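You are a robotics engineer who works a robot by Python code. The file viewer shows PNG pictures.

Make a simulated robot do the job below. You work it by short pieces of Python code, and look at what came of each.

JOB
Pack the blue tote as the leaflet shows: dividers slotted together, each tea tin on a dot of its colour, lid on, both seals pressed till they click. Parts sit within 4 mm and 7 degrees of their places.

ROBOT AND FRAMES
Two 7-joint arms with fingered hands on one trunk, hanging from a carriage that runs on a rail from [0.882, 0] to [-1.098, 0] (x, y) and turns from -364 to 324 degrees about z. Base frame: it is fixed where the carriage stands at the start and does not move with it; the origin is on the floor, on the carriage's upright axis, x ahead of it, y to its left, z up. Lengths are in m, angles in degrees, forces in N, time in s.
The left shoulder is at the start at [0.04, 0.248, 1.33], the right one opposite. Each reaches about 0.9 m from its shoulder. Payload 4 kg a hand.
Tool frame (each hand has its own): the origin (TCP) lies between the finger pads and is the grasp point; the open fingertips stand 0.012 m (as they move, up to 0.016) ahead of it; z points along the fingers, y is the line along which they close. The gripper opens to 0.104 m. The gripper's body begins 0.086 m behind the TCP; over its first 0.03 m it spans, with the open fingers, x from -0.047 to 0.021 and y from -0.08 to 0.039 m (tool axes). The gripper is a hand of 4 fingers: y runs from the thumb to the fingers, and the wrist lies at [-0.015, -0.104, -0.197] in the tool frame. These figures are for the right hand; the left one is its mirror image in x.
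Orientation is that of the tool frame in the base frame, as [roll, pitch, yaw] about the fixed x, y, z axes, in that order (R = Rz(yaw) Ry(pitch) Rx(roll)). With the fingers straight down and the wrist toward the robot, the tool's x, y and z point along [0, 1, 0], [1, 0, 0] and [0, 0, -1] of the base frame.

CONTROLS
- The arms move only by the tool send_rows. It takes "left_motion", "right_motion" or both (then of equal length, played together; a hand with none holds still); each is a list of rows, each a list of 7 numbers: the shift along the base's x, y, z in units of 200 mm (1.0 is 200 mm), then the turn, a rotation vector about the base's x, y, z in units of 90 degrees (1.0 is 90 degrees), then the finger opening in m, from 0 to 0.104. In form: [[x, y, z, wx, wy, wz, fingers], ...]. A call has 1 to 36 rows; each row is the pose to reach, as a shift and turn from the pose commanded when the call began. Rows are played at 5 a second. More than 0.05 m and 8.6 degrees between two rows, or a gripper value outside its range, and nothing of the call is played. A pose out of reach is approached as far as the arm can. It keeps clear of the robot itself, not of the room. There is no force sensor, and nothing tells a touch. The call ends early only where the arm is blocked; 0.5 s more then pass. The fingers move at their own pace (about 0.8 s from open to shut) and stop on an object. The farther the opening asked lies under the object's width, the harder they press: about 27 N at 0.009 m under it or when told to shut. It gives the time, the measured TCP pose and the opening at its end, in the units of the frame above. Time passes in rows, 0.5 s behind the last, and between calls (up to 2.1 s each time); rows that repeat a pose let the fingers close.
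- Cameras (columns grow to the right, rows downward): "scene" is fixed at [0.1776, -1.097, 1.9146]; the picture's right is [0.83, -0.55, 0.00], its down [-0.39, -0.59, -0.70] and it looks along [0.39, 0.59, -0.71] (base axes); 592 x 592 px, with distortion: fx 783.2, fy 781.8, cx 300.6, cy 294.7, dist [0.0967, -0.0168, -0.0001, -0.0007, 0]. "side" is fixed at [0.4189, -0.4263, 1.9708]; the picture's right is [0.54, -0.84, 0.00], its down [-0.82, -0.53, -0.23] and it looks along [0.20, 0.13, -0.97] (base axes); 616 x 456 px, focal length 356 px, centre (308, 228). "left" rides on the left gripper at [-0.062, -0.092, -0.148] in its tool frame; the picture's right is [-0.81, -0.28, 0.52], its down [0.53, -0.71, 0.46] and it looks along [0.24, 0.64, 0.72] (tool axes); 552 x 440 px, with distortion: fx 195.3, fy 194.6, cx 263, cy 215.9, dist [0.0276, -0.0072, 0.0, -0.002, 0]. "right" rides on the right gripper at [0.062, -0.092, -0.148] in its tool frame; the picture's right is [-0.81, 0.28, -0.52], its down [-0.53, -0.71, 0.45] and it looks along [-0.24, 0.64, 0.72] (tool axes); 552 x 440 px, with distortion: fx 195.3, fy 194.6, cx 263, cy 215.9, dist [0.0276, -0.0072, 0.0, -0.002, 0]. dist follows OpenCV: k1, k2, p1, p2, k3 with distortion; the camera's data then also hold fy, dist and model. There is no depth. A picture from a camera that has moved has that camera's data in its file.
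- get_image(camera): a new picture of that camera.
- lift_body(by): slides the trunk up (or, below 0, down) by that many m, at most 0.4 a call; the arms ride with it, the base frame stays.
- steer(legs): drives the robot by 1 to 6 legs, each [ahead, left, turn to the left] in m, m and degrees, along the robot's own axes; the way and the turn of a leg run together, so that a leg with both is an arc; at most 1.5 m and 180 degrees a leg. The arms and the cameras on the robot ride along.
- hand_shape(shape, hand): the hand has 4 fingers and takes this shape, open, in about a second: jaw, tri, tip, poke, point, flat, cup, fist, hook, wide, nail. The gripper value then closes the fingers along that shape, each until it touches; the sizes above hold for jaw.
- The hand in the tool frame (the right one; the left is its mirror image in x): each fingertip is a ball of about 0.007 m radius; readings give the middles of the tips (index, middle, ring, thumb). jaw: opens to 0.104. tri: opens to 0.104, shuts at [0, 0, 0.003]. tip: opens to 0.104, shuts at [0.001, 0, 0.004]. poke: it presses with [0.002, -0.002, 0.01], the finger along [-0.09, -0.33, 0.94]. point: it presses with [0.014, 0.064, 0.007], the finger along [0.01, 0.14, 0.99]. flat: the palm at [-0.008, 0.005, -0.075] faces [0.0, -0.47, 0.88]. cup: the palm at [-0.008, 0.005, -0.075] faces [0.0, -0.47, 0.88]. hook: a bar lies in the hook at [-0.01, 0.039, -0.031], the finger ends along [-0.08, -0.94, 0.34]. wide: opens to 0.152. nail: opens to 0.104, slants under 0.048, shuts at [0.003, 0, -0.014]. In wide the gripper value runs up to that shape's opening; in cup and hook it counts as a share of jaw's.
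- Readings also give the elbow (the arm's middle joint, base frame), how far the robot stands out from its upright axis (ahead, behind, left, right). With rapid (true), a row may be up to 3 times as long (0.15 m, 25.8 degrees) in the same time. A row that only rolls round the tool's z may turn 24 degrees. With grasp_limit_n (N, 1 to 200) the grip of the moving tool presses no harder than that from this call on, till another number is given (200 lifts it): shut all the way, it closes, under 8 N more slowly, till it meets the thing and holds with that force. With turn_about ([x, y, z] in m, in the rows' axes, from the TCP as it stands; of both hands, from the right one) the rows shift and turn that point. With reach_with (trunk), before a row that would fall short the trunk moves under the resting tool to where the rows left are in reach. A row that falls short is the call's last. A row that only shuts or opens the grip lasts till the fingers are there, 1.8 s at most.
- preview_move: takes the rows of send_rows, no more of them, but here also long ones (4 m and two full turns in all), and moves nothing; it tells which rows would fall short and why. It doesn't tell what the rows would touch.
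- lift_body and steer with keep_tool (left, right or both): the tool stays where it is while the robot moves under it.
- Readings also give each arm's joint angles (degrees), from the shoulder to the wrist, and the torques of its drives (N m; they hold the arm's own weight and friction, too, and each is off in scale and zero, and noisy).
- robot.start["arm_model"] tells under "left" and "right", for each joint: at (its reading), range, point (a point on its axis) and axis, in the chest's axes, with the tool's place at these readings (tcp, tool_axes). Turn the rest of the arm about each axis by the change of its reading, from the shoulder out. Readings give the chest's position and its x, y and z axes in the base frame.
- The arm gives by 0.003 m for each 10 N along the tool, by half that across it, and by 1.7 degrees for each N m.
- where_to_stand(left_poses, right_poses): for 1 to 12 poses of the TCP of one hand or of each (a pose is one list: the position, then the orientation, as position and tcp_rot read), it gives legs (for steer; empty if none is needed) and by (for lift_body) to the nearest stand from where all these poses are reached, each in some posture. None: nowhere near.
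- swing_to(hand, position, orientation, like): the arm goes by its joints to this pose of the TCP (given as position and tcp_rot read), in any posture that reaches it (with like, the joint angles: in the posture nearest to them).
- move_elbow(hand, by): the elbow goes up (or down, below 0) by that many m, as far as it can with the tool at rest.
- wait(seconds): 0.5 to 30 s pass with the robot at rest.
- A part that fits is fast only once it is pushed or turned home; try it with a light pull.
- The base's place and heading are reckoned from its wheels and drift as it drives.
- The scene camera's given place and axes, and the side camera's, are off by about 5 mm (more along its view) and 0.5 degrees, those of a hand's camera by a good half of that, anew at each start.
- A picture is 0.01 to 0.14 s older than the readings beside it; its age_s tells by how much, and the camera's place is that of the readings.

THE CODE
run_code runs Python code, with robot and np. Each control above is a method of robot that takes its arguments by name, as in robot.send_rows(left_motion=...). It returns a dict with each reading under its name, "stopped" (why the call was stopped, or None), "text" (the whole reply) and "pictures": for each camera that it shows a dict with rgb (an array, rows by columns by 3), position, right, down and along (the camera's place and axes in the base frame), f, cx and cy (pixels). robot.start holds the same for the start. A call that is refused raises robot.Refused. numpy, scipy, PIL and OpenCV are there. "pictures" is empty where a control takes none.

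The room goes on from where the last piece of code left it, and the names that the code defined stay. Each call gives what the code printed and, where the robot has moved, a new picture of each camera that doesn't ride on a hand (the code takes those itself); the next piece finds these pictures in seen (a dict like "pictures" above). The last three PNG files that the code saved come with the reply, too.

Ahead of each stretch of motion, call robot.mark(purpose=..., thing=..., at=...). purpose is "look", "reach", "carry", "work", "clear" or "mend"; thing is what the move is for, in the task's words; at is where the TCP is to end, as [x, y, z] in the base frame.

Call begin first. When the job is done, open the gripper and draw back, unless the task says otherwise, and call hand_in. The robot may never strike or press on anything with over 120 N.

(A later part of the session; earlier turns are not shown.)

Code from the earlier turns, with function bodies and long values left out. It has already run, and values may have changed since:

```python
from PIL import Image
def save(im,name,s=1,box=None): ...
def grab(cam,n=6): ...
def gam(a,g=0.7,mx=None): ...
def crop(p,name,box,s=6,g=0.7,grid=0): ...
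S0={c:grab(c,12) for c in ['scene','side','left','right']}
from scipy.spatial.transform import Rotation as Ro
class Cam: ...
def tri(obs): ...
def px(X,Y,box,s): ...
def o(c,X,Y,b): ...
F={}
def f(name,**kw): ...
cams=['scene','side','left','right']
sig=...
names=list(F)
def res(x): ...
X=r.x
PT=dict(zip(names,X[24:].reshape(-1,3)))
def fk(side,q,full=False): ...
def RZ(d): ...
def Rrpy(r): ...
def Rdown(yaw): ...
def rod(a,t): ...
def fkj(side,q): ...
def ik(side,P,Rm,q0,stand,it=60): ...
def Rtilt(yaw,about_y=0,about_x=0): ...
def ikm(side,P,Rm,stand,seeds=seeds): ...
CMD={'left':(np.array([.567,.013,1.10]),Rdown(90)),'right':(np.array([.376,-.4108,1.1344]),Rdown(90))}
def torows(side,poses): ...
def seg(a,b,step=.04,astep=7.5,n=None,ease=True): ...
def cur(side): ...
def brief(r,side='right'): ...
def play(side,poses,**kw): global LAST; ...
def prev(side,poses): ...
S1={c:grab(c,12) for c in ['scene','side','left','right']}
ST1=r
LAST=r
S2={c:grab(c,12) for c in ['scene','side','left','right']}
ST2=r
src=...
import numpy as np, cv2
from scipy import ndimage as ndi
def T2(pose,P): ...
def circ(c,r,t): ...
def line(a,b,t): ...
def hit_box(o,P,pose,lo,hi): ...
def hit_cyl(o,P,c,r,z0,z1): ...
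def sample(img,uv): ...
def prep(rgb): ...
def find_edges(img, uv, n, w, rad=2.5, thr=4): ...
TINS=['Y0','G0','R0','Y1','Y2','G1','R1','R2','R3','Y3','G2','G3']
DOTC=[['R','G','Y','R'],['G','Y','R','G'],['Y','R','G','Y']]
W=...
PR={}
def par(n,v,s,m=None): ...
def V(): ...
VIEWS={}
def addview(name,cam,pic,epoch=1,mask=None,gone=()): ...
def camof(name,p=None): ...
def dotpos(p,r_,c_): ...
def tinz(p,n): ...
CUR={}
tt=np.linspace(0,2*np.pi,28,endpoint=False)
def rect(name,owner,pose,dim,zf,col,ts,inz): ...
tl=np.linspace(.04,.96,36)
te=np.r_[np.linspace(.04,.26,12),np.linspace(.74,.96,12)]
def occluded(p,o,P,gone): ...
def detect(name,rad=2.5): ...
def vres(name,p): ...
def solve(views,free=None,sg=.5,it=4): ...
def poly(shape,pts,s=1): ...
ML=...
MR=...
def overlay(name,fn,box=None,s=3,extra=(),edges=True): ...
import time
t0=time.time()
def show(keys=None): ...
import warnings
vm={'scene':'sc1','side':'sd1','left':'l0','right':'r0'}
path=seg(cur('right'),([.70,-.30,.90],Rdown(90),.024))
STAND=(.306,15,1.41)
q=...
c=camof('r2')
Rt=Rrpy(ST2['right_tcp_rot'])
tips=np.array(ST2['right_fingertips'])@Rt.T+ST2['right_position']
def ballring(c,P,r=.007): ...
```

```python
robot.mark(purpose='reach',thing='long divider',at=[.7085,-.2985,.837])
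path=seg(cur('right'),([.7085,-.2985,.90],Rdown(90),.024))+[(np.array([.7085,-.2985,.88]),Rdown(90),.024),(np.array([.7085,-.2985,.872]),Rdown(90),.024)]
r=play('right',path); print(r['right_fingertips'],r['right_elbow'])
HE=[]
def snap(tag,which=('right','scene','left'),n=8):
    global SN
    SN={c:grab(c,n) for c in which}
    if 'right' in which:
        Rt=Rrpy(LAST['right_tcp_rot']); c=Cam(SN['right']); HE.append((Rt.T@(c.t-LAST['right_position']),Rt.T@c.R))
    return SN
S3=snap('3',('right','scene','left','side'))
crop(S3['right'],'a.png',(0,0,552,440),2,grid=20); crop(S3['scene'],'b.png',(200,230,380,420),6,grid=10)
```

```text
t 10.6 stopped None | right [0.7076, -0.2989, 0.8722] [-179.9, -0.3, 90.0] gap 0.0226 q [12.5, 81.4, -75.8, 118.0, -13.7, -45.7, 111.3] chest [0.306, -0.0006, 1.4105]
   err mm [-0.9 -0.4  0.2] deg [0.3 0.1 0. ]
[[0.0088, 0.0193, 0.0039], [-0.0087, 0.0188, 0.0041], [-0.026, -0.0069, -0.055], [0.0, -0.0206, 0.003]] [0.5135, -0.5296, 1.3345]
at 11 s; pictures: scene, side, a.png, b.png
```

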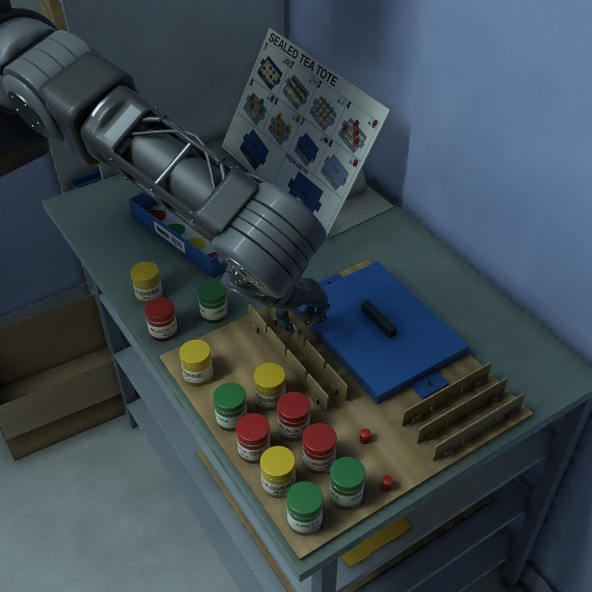

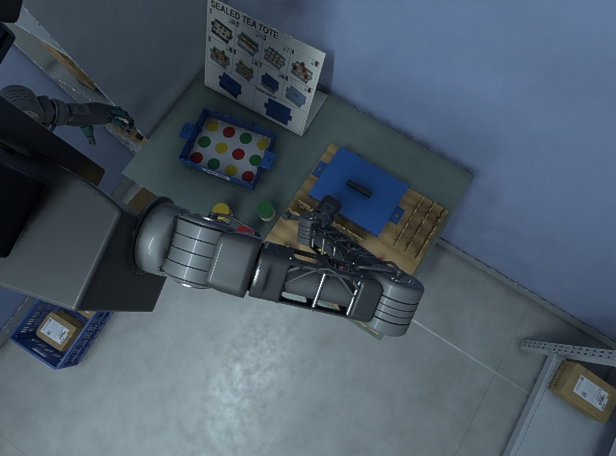

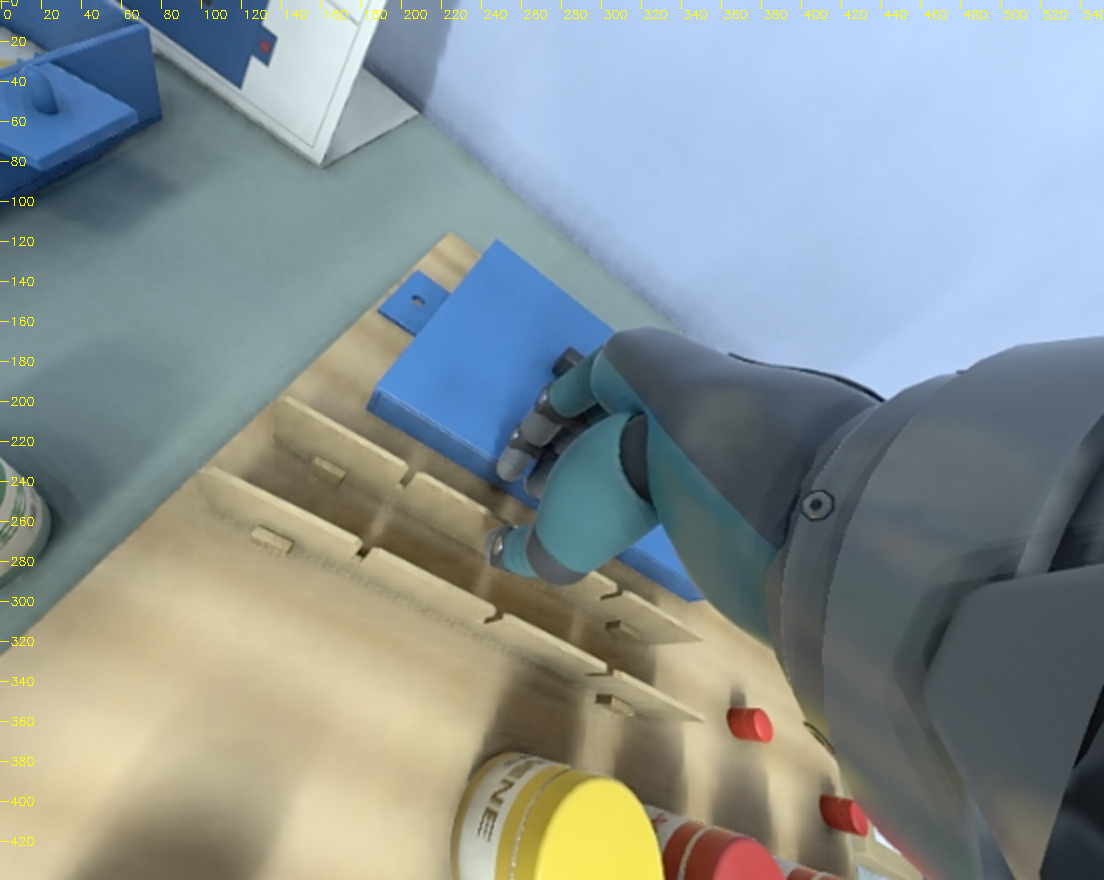

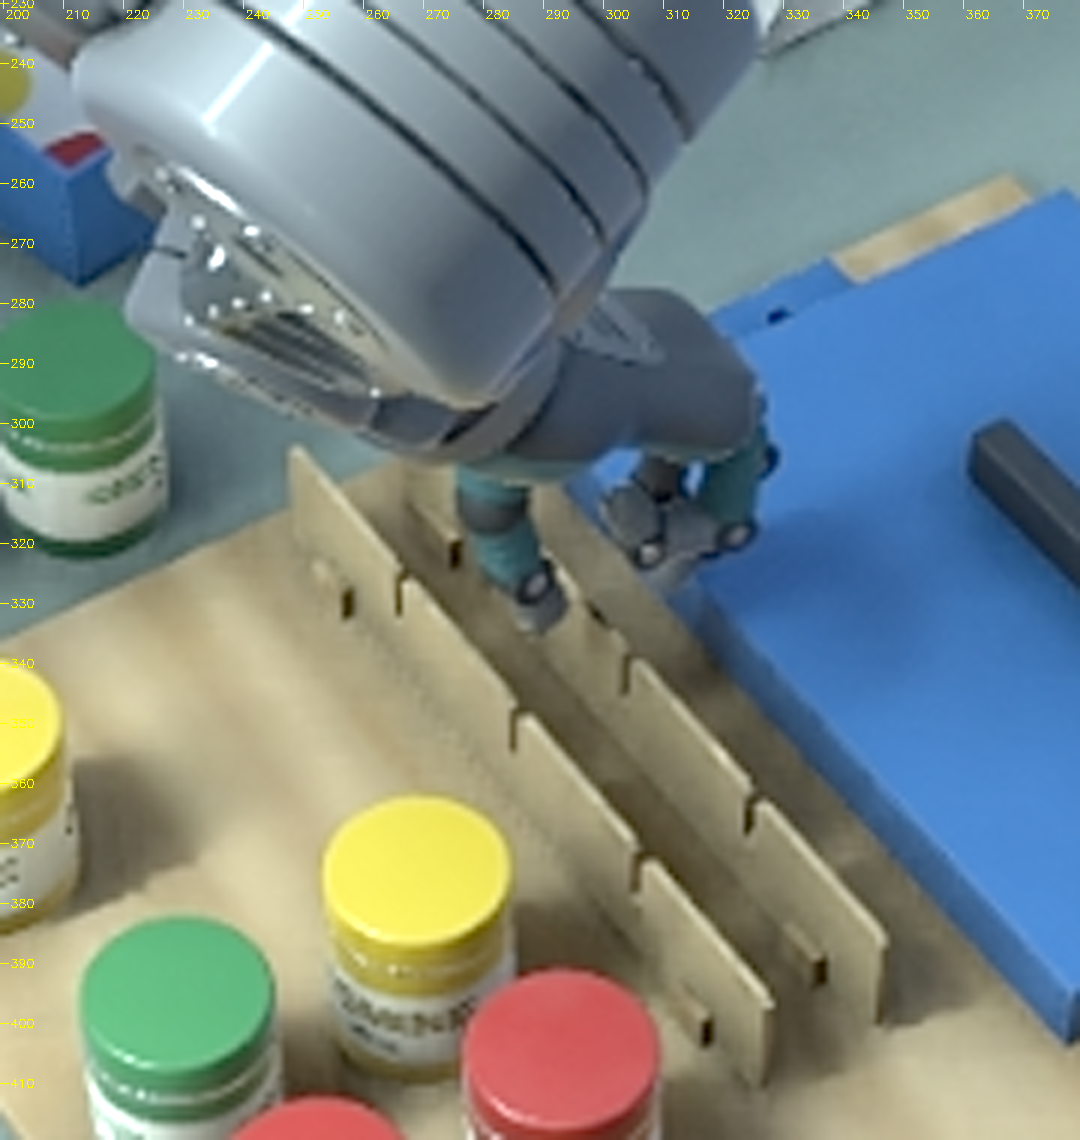

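```python
MR2=poly((440,552),[(1104,325),(1000,335),(885,385),(740,340),(640,315),(560,340),(520,400),(485,470),(475,540),(490,580),(570,595),(660,545),(765,660),(830,800),(900,880),(1104,880)],2)
rect('lb','lid','lid','ldim',lambda p:p['zt'][0]+p['bdim'][2],'B',(tl,te),lambda p:p['zt'][0]+.018)
import inspect
_d=detect
def detect(name,rad=2.5):
    p=V(); v=VIEWS[name]; c=camof(name,p); v['obs']=[]; Hh,Ww=v['img'].shape[:2]
    for cn,(own,fn,t,ins,col,kind) in CUR.items():
        if own in v['gone']: continue
        P=fn(p,t); q=(P-c.t)@c.R
        front=(q[:,2]>.03)&(np.hypot(q[:,0],q[:,1])<1.7*q[:,2])
        if front.sum()<3: continue
        t=t[front]; P=P[front]
        uv=c.proj(P); tg=c.proj(fn(p,t+1e-4))-uv; n=np.stack([tg[:,1],-tg[:,0]],1); n/=np.linalg.norm(n,axis=1)[:,None]
        I=ins(p); n*=np.sign(((uv-c.proj(P+(I-P)*.01))*n).sum(1))[:,None]
        ok=(uv[:,0]>5)&(uv[:,0]<Ww-6)&(uv[:,1]>5)&(uv[:,1]<Hh-6)
        dist=np.linalg.norm(P-c.t,axis=1)[:,None]
        ok&=~occluded(p,c.t,P,v['gone'])
        bottom=cn[:2] in('tb','lb')
        if kind=='flat' or bottom: ok&=~occluded(p,c.t,c.onz(uv+2*n,P[0,2]),v['gone'])
        else: ok&=~occluded(p,c.t,c.t+c.ray(uv+2*n)*(dist+(.012 if cn[:2]!='bt' else 0)),v['gone'])
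        if kind=='flat': ok&=~occluded(p,c.t,c.onz(uv-2*n,P[0,2]),v['gone'])
        else:
            out=P-I; out[:,2]=0
            if kind=='sil':
                e=fn(p,np.array([1.]))[0]-fn(p,np.array([0.]))[0]; e/=np.linalg.norm(e); out=out-np.outer(out@e,e)
            facing=(out*(c.t-P)).sum(1)/np.linalg.norm(out,axis=1)/dist[:,0]
            ok&=(facing>.05) if bottom else (facing<-.03)
        if v['mask'] is not None:
            ui=np.clip(np.round(uv).astype(int),0,[Ww-1,Hh-1]); ok&=~v['mask'][ui[:,1],ui[:,0]]
        if not ok.any(): continue
        e,k,g=find_edges(v['img'],uv[ok],n[ok],W[col],rad)
        if k.sum()<3: continue
        k&=g>.45*np.percentile(g[k],80)
        v['obs'].append((cn,t[ok][k],e[k],n[ok][k]))
addview('r3','right',S3['right'],1,MR2)
for k in PR:
    if k[:2]=='n_': PR[k]['s']=np.array([.0003]*3+[.0006]*3)
for rad in (3,1.5):
    for vn in VIEWS: detect(vn,rad)
    solve(list(VIEWS),it=3)
show(['c_scene','c_left','c_right','e0','tote','pitch','zt','floor','tdim','lid','ldim','board','bdim','tin','n_r3','n_r2','n_r0'])
def long_outline(L=.130,H=.044,sd=.022):
    o=[(-L,0),(-L,H-.002),(-L+.002,H)]
    for s_ in(-.066,0,.066): o+=[(s_-.005,H),(s_-.002,H-.004),(s_-.002,H-sd),(s_+.002,H-sd),(s_+.002,H-.004),(s_+.005,H)]
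    return np.array(o+[(L-.002,H),(L,H-.002),(L,0),(-L,0)])
def plate(o,P,Rm,th=.003):
    return [np.c_[np.full(len(o),x),o]@Rm.T+P for x in(-th/2,th/2)]
zb=V()['zt'][0]+V()['bdim'][2]
ex=plate(long_outline(),np.array([.7085,-.3155,zb]),np.eye(3))[:1]+plate(long_outline(),np.array([.6685,-.3155,zb]),np.eye(3))[:1]
overlay('r3','a.png',(90,180,260,320),8,extra=ex,edges=False); overlay('r3','b.png',(90,180,260,320),8,edges=False); overlay('r3','c.png',(230,260,400,390),8,extra=ex,edges=False)
```

```text
{'sc1': (744, 0.07), 'sd1': (839, 0.1), 'l0': (401, 0.07), 'l1': (304, 0.08), 'r0': (571, 0.08), 'l2': (536, 0.07), 'r2': (382, 0.1), 'r3': (98, 0.17)}
{'sc1': (739, 0.07), 'sd1': (815, 0.09), 'l0': (412, 0.07), 'l1': (303, 0.08), 'r0': (568, 0.07), 'l2': (533, 0.08), 'r2': (381, 0.09), 'r3': (100, 0.11)}
c_scene [-2.35  0.53  2.47  2.13  5.04  0.01] [2.46 2.05 2.62 0.81 1.11 1.18]
c_left [0.04 2.44 0.01 1.94 5.48 3.39] [1.31 1.23 1.6  0.95 0.95 1.17]
c_right [ 1.45  1.65 -2.03 -3.26  2.51  0.51] [1.48 1.44 1.67 1.03 0.94 1.18]
e0 [-0.18 -0.64  1.47] [0.49 0.61 0.69]
tote [740.19 113.44 200.74] [0.95 0.94 1.54]
pitch [65.96] [0.1]
zt [800.6] [2.05]
floor [4.] [0.25]
tdim [102.76 135.08  51.58] [0.19 0.24 0.38]
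lid [ 850.68 -347.36   -1.5 ] [1.37 1.3  1.62]
ldim [102.7  135.79  25.78] [0.19 0.21 0.32]
board [ 719.2  -407.24   -1.08] [8.99 1.37 1.63]
bdim [240.18 234.58   8.08] [8.93 0.35 0.21]
tin [26.29 66.09] [0.08 0.3 ]
n_r3 [-0.3  -0.5   0.    0.44 -0.3   0.13] [0.26 0.26 0.28 0.54 0.55 0.54]
n_r2 [ 0.04  0.39 -0.01 -0.61 -0.03 -0.21] [0.26 0.26 0.27 0.5  0.51 0.49]
n_r0 [ 0.27  0.13 -0.02  0.11  0.38  0.09] [0.28 0.28 0.27 0.52 0.52 0.51]
at 11 s; pictures: a.png, b.png, c.png
```

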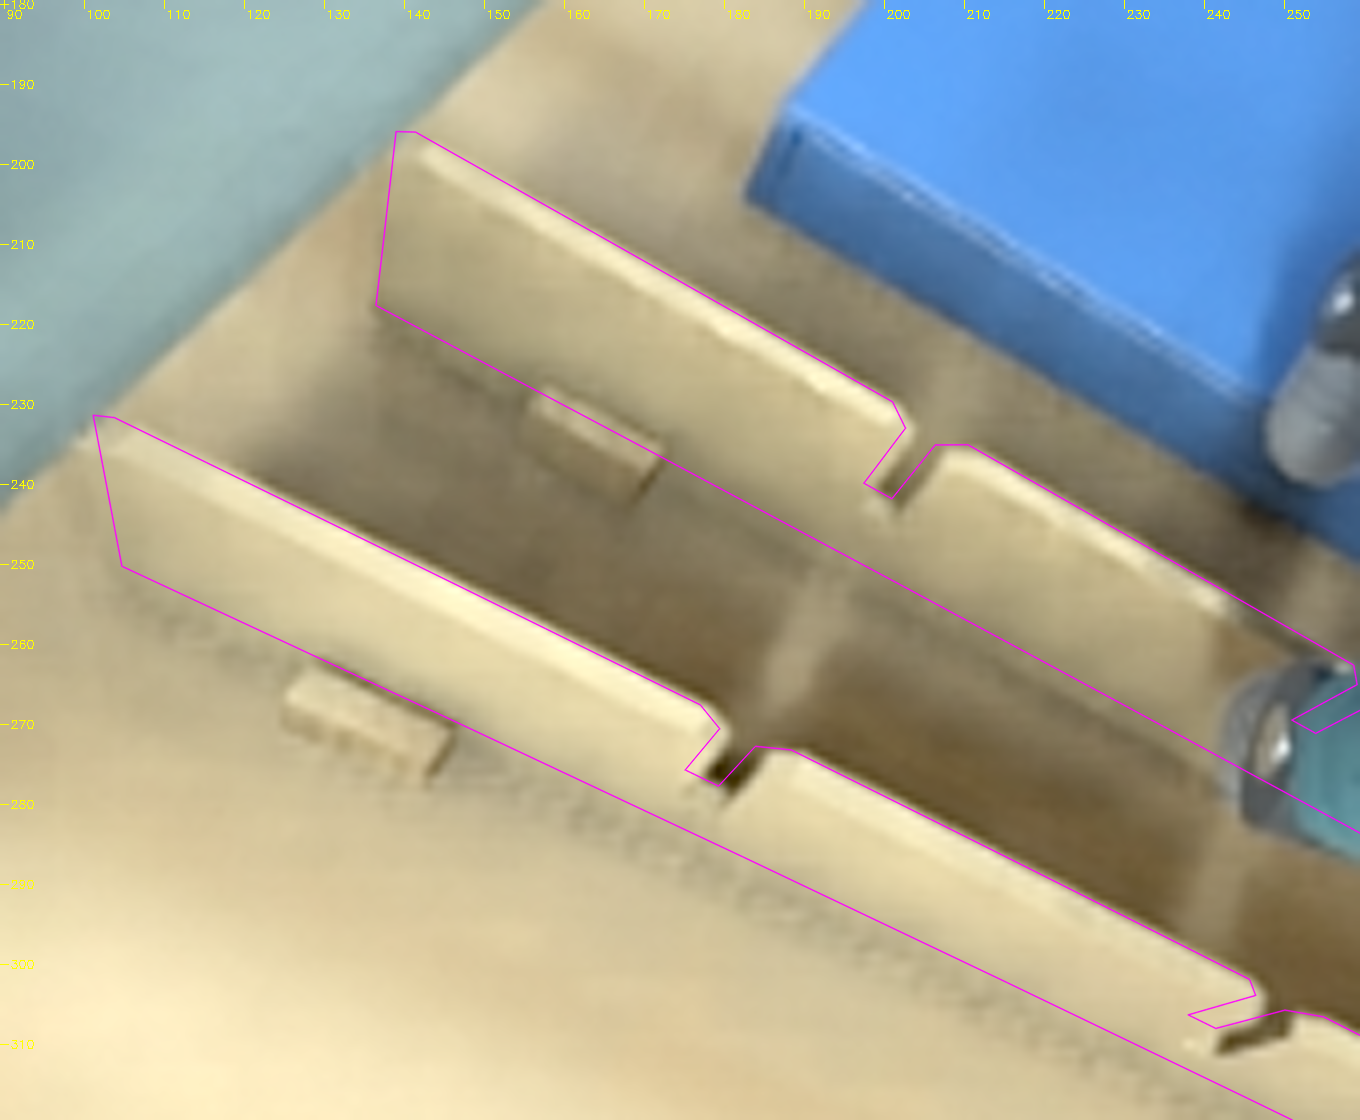

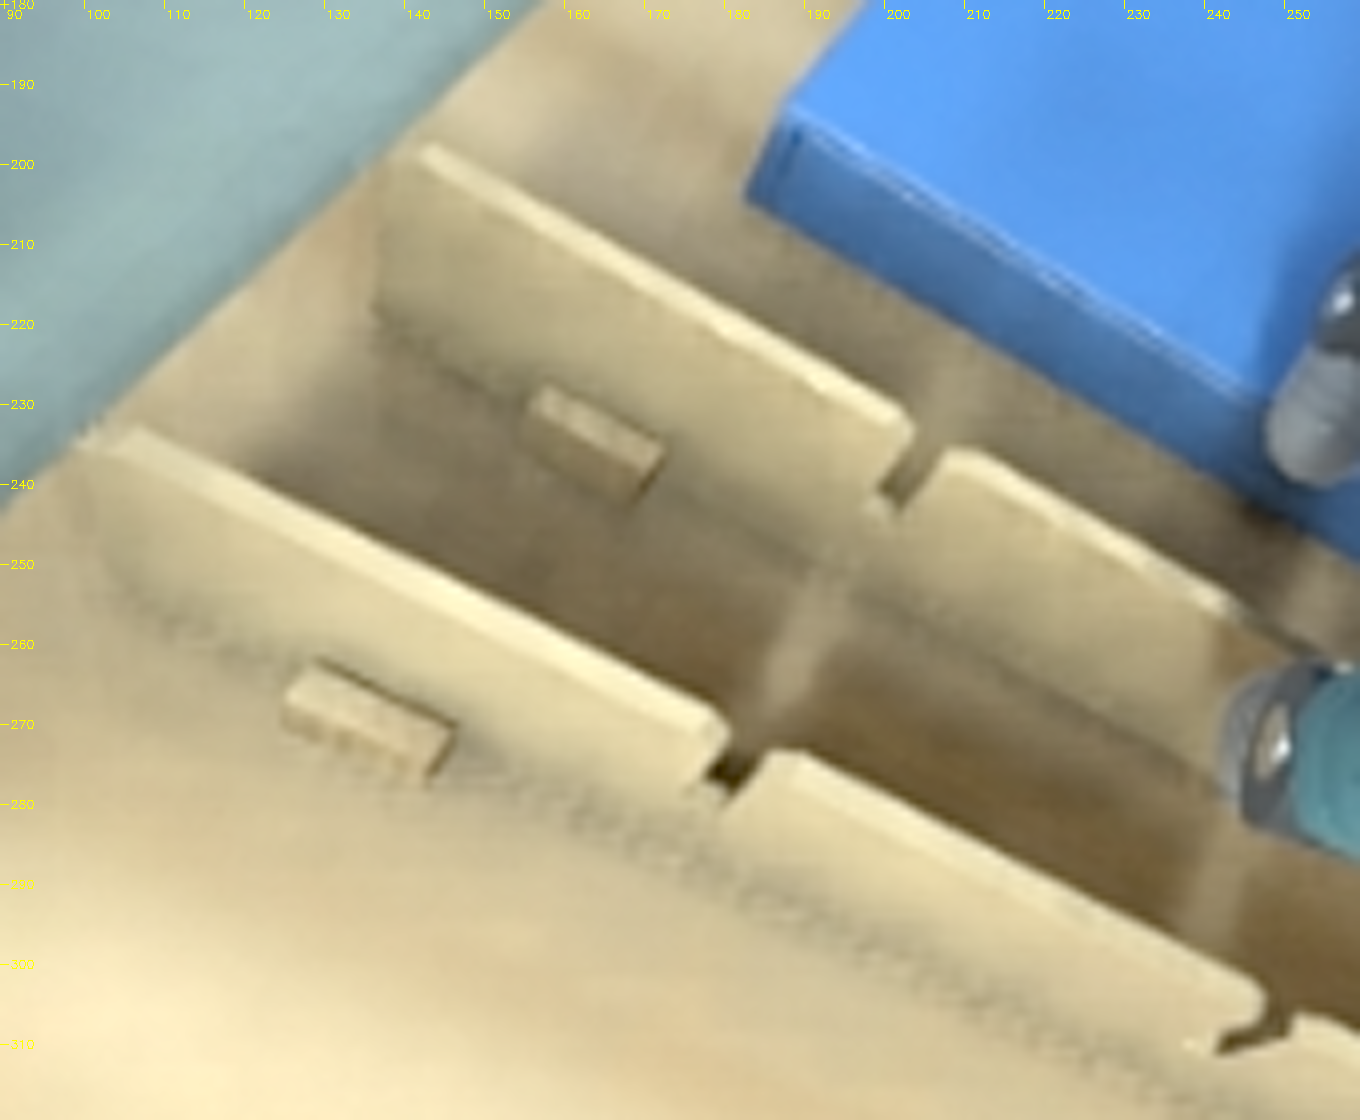

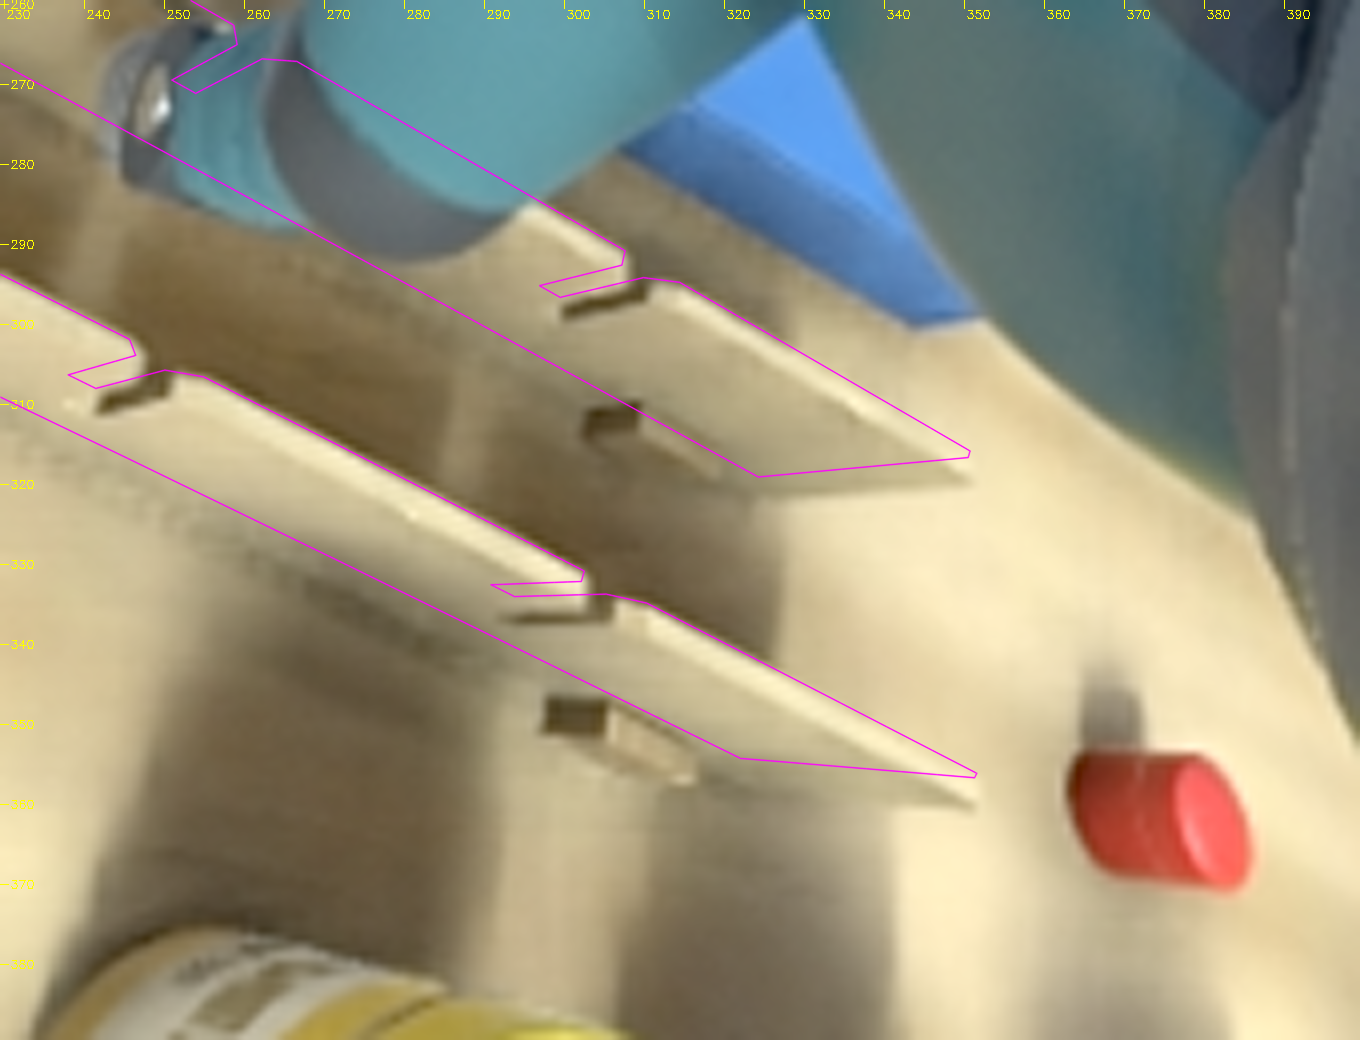

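```python
EXTRA=[]
def solve(views,free=None,sg=.5,it=4,quiet=False):
    keys=[k for k in PR if (k[:2]!='n_' or k[2:] in views) and (free is None or k in free)]
    idx=np.cumsum([0]+[len(PR[k]['v']) for k in keys]); x=np.concatenate([PR[k]['v'] for k in keys]); m=np.concatenate([PR[k]['m'] for k in keys]); s=np.concatenate([PR[k]['s'] for k in keys])
    def unpack(x):
        p=V(); p.update({k:x[idx[i]:idx[i+1]] for i,k in enumerate(keys)}); return p
    for _ in range(it):
        Hs=np.diag(1/s**2); g=(x-m)/s**2; p=unpack(x)
        for vn in views:
            r0=vres(vn,p)
            if not len(r0): continue
            J=np.zeros((len(r0),len(x)))
            for i,k in enumerate(keys):
                if (k[:2]=='n_' and k[2:]!=vn) or (k[:2]=='c_' and k[2:]!=VIEWS[vn]['cam']): continue
                if k in TINS and not any(o_[0]=='top'+k for o_ in VIEWS[vn]['obs']): continue
                for j in range(idx[i],idx[i+1]):
                    x2=x.copy(); x2[j]+=1e-6; J[:,j]=(vres(vn,unpack(x2))-r0)/1e-6
            w=1/(1+(r0/max(.3,1.5*np.median(abs(r0))))**2)/sg**2
            Hs+=J.T@(J*w[:,None]); g+=J.T@(w*r0)
        if EXTRA and free is None:
            ef=lambda p:np.concatenate([f_(p) for f_ in EXTRA]); r0=ef(p); J=np.zeros((len(r0),len(x)))
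            for j in range(len(x)):
                x2=x.copy(); x2[j]+=1e-6; J[:,j]=(ef(unpack(x2))-r0)/1e-6
            Hs+=J.T@J; g+=J.T@r0
        x=x-np.linalg.solve(Hs,g)
    sd=np.sqrt(np.diag(np.linalg.inv(Hs)))
    for i,k in enumerate(keys): PR[k]['v']=x[idx[i]:idx[i+1]].copy(); PR[k]['sd']=sd[idx[i]:idx[i+1]]
    p=V()
    if not quiet: print({vn:(len(r_),round(float(np.median(abs(r_))),2)) for vn in views for r_ in [vres(vn,p)] if len(r_)})
print(HE)
CT=np.array([.0618,-.092,-.1488]); CR=np.array([[-0.8103,0.276,-0.5169],[-0.533,-0.7134,0.455],[-0.243,0.6442,0.7252]]).T
U,_,Vt=np.linalg.svd(CR); CR=U@Vt
def toolof(pic):
    c=pic if isinstance(pic,Cam) else Cam(pic); Rt=c.R@CR.T; return c.t-Rt@CT,Rt
print(toolof(S3['right'])[0],Ro.from_matrix(toolof(S3['right'])[1]).as_euler('xyz',degrees=True))
print(toolof(S2['right'])[0],ST2['right_position'],toolof(S0['right'])[0])
def tipres(view,handview,tip,uv,s):
    P,Rt=toolof(VIEWS[handview]['C']); Q=P+Rt@tip
    def f_(p):
        c=VIEWS[view]['C'].adj(p['c_'+VIEWS[view]['cam']]); return (c.proj(Q)-uv)/s
    return f_
EXTRA=[tipres('r2','r2',[0.0089,0.0576,0.0024],[265.3,206.3],.6),tipres('r2','r2',[-0.0086,0.0594,0.0044],[277.6,214.4],.6),tipres('r3','r3',[0.0088,0.0193,0.0039],[253.8,233.8],.6),tipres('sc1','r2',[-0.0086,0.0594,0.0044],[365.3,141.0],.7)]
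print([f_(V()) for f_ in EXTRA])
solve(list(VIEWS),it=3); print([f_(V()) for f_ in EXTRA])
show(['c_scene','c_left','c_right','e0','tote','pitch','zt','floor','tdim','lid','ldim','board','bdim','tin','n_r3','n_r2','n_r0'])
def retri():
  for n in names:
    if n[0] in 'LShse' and n[:3]!='lid':
        P,e=tri([(camof(vm[c]),uv) for c,uv in F[n].items()]); PT[n]=P; print(n,np.round(P*1000,1),end='; ')
retri()
c=camof('r3'); b=((90,180),8)
print('\nLB top strip',c.onz(px(430,157,*b),.8505),c.onz(px(1200,595,*b),.8505),'slot',c.onz(px(930,440,*b),.8505))
print('LA top strip',c.onz(px(140,441,*b),.8505),c.onz(px(1230,995,*b),.8505),'slot',c.onz(px(745,742,*b),.8505))
```

```text
[(array([ 0.061 , -0.092 , -0.1477]), array([[-0.81  , -0.5327, -0.2453],
       [ 0.2739, -0.7134,  0.6451],
       [-0.5186,  0.4553,  0.7237]]))]
[ 0.7078 -0.3001  0.8714] [-179.9974   -0.2055   89.9127]
[ 0.776  -0.2989  1.2163] [0.7759, -0.2987, 1.2155] [ 0.3745 -0.4105  1.1356]
[array([ 2.0711, -1.7527]), array([ 0.8639, -2.0051]), array([ 3.479 , -3.4542]), array([ 1.3668, -0.9469])]
{'sc1': (739, 0.07), 'sd1': (815, 0.09), 'l0': (412, 0.07), 'l1': (303, 0.08), 'r0': (568, 0.07), 'l2': (533, 0.07), 'r2': (381, 0.1), 'r3': (100, 0.1)}
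[array([0.1244, 0.3958]), array([-1.0031,  0.1252]), array([ 1.1899, -1.0139]), array([0.0531, 0.2849])]
c_scene [ 0.33 -0.76  2.17  2.04  4.22 -1.06] [1.73 1.2  1.54 0.79 0.96 1.03]
c_left [-0.55  1.13 -0.08  1.25  4.84  2.22] [0.73 0.61 0.97 0.85 0.87 0.95]
c_right [ 2.91  0.3  -1.69 -2.69  1.95 -0.66] [0.41 0.39 1.09 0.94 0.87 0.96]
e0 [ 0.06 -0.95  1.39] [0.41 0.58 0.69]
tote [741.28 113.1  202.16] [0.63 0.48 1.31]
pitch [65.95] [0.08]
zt [801.61] [0.98]
floor [3.98] [0.24]
tdim [102.78 135.1   51.52] [0.17 0.21 0.37]
lid [ 852.41 -347.52   -0.08] [0.87 0.48 1.39]
ldim [102.71 135.79  25.77] [0.17 0.18 0.31]
board [ 720.14 -407.63    0.26] [8.9  0.55 1.41]
bdim [241.08 234.56   8.12] [8.88 0.28 0.21]
tin [26.29 66.11] [0.08 0.28]
n_r3 [-0.38 -0.54 -0.04  0.46 -0.38  0.2 ] [0.25 0.26 0.27 0.54 0.55 0.54]
n_r2 [ 0.09  0.47  0.01 -0.71  0.05 -0.3 ] [0.26 0.26 0.27 0.5  0.5  0.49]
n_r0 [ 0.26  0.16 -0.03  0.14  0.33  0.09] [0.28 0.27 0.27 0.51 0.52 0.51]
eR1 [804.6 -46.9 851.2]; eR2 [745.7 -59.2 848.8]; eL1 [736.3 284.5 852.7]; eL2 [678.1 272.7 849.8]; holeL [ 851.6 -193.   813. ]; holeR [ 852.3 -500.6  813. ]; s0 [ 687.  -527.6  827.3]; s1 [ 663.  -617.8  828.1]; LA_l [ 668.4 -188.8  852. ]; LB_l [ 707.7 -188.4  851.9]; LA_r [ 667.8 -447.8  850. ]; LB_r [ 707.8 -447.5  850.1]; LA_s0 [ 667.4 -250.6  851.4]; LA_s1 [ 667.4 -316.   851.4]; LA_s2 [ 667.2 -382.5  850.9]; LB_s0 [ 707.5 -250.6  851.3]; LB_s1 [ 707.2 -316.8  852.2]; LB_s2 [ 707.3 -383.   851.2]; SA_f [ 949.5 -542.5  851.4]; SB_f [ 949.4 -582.   851.8]; SC_f [ 949.6 -622.   851.4]; SA_n [ 753.2 -541.3  850.2]; SB_n [ 753.9 -580.6  849.8]; SC_n [ 754.  -620.3  849. ]; SA_fb [ 952.3 -542.9  811.6]; 
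LB top strip [ 0.7085 -0.1897  0.8505] [ 0.7082 -0.2894  0.8505] slot [ 0.7084 -0.251   0.8505]
LA top strip [ 0.6686 -0.1898  0.8505] [ 0.6672 -0.3106  0.8505] slot [ 0.6683 -0.2507  0.8505]
at 11 s; pictures: none, as the robot has not moved
```

```python
def pose(P,Rm,g): return (np.array(P,float),Rm,g)
R90=Rdown(90)
r=play('right',[pose([.7085,-.2985,z],R90,g) for z,g in[(.858,.022),(.847,.02),(.842,.018),(.842,.018)]]+[pose([.7085,-.2985,.842],R90,0.)],grasp_limit_n=15)
print(r['right_fingertips'])
S4=snap('4'); print(toolof(S4['right'])[0])
crop(S4['right'],'a.png',(100,150,420,370),4,grid=20); crop(S4['scene'],'b.png',(230,270,370,420),7,grid=10)
```

```text
t 13.4 stopped None | right [0.709, -0.2984, 0.8413] [-179.9, -0.3, 90.0] gap 0.0024 q [11.4, 77.0, -76.0, 112.4, -16.2, -44.5, 112.5] chest [0.3062, -0.0007, 1.4105]
   err mm [ 0.5  0.1 -0.7] deg [0.3 0.1 0. ]
[[0.0087, 0.003, 0.0026], [-0.008, 0.0037, 0.0021], [-0.0244, -0.0069, -0.0596], [0.0009, -0.0102, 0.0023]]
[ 0.7098 -0.299   0.8425]
at 13 s; pictures: scene, side, a.png, b.png
```

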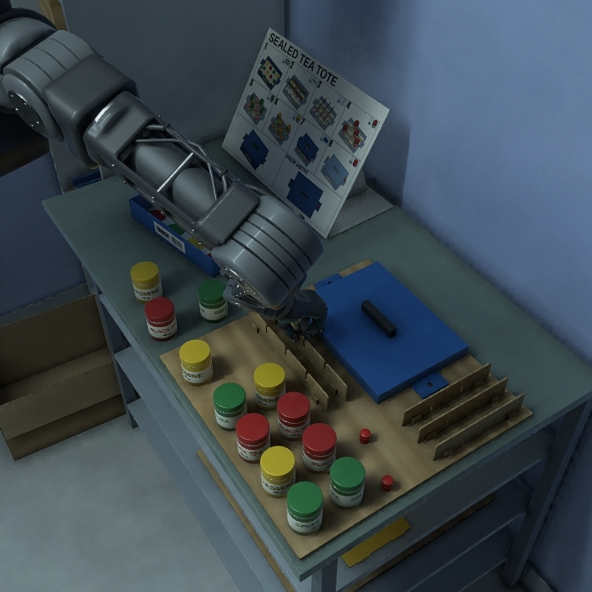

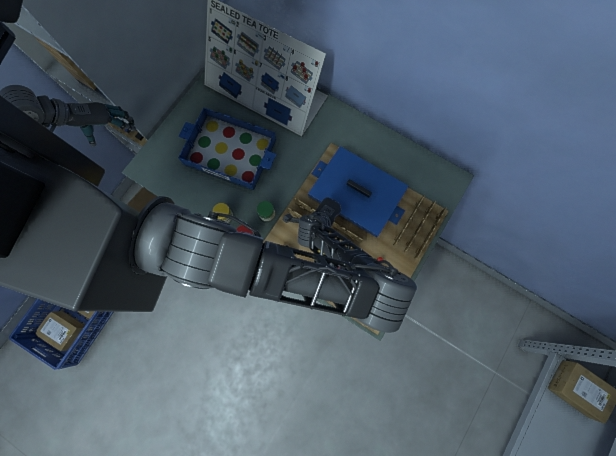

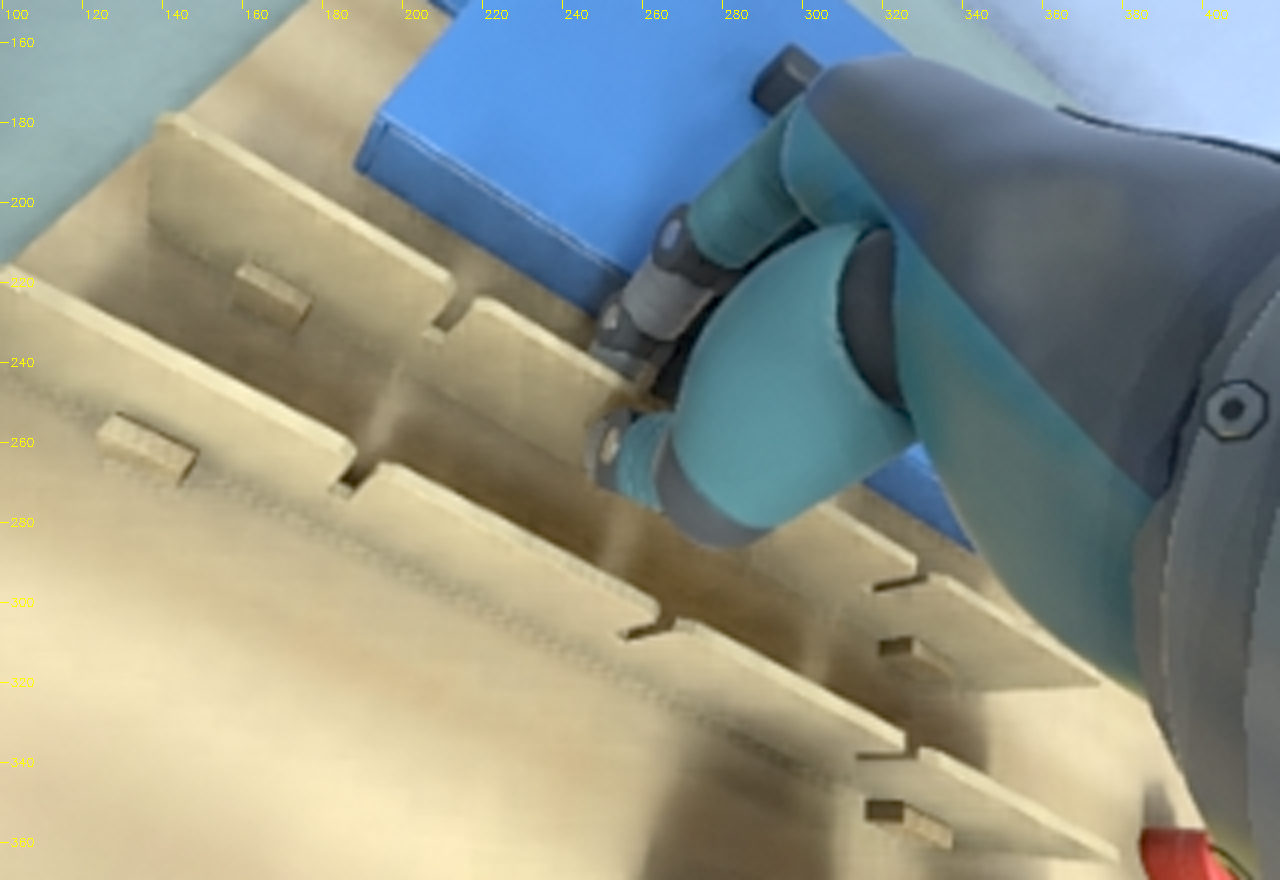

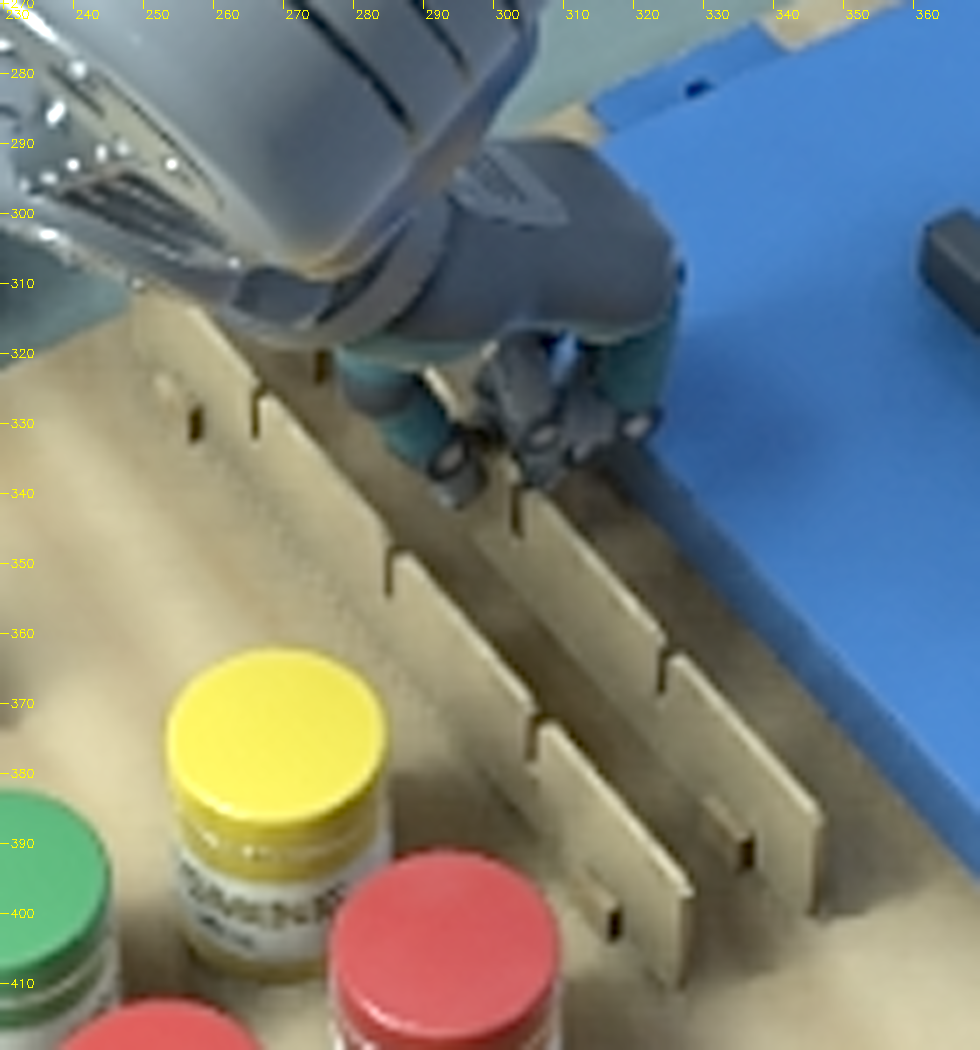

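```python
def flow(side,wps,vmax=.04,amax=7.5,rad=.03,acc=.014,v0=.008,v1=.006):
    """smooth rows through waypoints (P,R,gap), corners rounded, easing in and out"""
    pts=[cur(side)]+[pose(*w) for w in wps]
    dense=[pts[0]]
    for a,b in zip(pts[:-1],pts[1:]): dense+=seg(a,b,step=.001,astep=.001*amax/vmax)
    Pd=np.array([d[0] for d in dense]); Rv=np.array([Ro.from_matrix(d[1]@pts[0][1].T).as_rotvec() for d in dense]); G=np.array([d[2] for d in dense])
    k=int(min(rad/.001,len(dense)/3))
    def sm(A):
        if k<2: return A
        B=np.vstack([2*A[0]-A[1:k+1][::-1],A,2*A[-1]-A[-k-1:-1][::-1]]); w=np.hanning(2*k+1); w/=w.sum()
        return np.stack([np.convolve(B[:,j],w,'valid') for j in range(A.shape[1])],1)
    Pd=sm(Pd); Rv=sm(Rv)
    ds=np.maximum(np.linalg.norm(np.diff(Pd,axis=0),axis=1),np.degrees(np.linalg.norm(np.diff(Rv,axis=0),axis=1))*vmax/amax); s=np.r_[0,np.cumsum(ds)]
    v=np.minimum(vmax,np.minimum(np.sqrt(v0**2+2*acc*s),np.sqrt(v1**2+2*acc*(s[-1]-s)))); T=np.r_[0,np.cumsum(ds/(.5*(v[1:]+v[:-1])))]
    n=int(np.ceil(T[-1])); out=[]
    for t in np.arange(1,n+1)/n*T[-1]:
        out.append((np.array([np.interp(t,T,Pd[:,j]) for j in range(3)]),Ro.from_rotvec([np.interp(t,T,Rv[:,j]) for j in range(3)]).as_matrix()@pts[0][1],float(np.interp(t,T,G))))
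    out[-1]=pts[-1]
    return out
def tote(a,b,z): return T2(V()['tote'],[a,b,z])
TY=np.degrees(V()['tote'][2])
tgt=tote(.033+.003,.0175,.897)
robot.mark(purpose='carry',thing='long divider',at=list(tote(.036,.0175,.838)))
path=flow('right',[([.7085,-.2985,.915],R90,0),(tgt+[0,0,.022],Rdown(90+TY),0),(tgt,Rdown(90+TY),0)],vmax=.035,rad=.025)
print(len(path)); r=play('right',path); print(r['right_fingertips'])
S5=snap('5',('right','scene','left','side')); print(toolof(S5['right'])[0],Ro.from_matrix(toolof(S5['right'])[1]).as_euler('xyz',degrees=True))
crop(S5['right'],'a.png',(60,100,440,380),3.5,grid=20); crop(S5['scene'],'b.png',(120,120,300,290),7,grid=10); crop(S5['left'],'c.png',(235,90,385,250),7,grid=10)
```

```text
17
t 17.3 stopped None | right [0.7741, 0.1372, 0.8982] [-179.8, -0.1, 101.6] gap 0.0014 q [35.5, 16.5, -75.7, 88.5, 2.3, -74.0, 78.4] chest [0.3061, -0.0006, 1.4104]
   err mm [ 1.1 -0.3  1.2] deg [0.06 0.22 0.02]
[[0.0085, 0.0036, 0.0034], [-0.009, 0.0019, 0.0034], [-0.0256, -0.004, -0.0663], [0.0009, -0.0102, 0.0023]]
[0.7733 0.1376 0.8984] [-179.8673   -0.0533  101.5802]
at 17 s; pictures: scene, side, a.png, b.png, c.png
```

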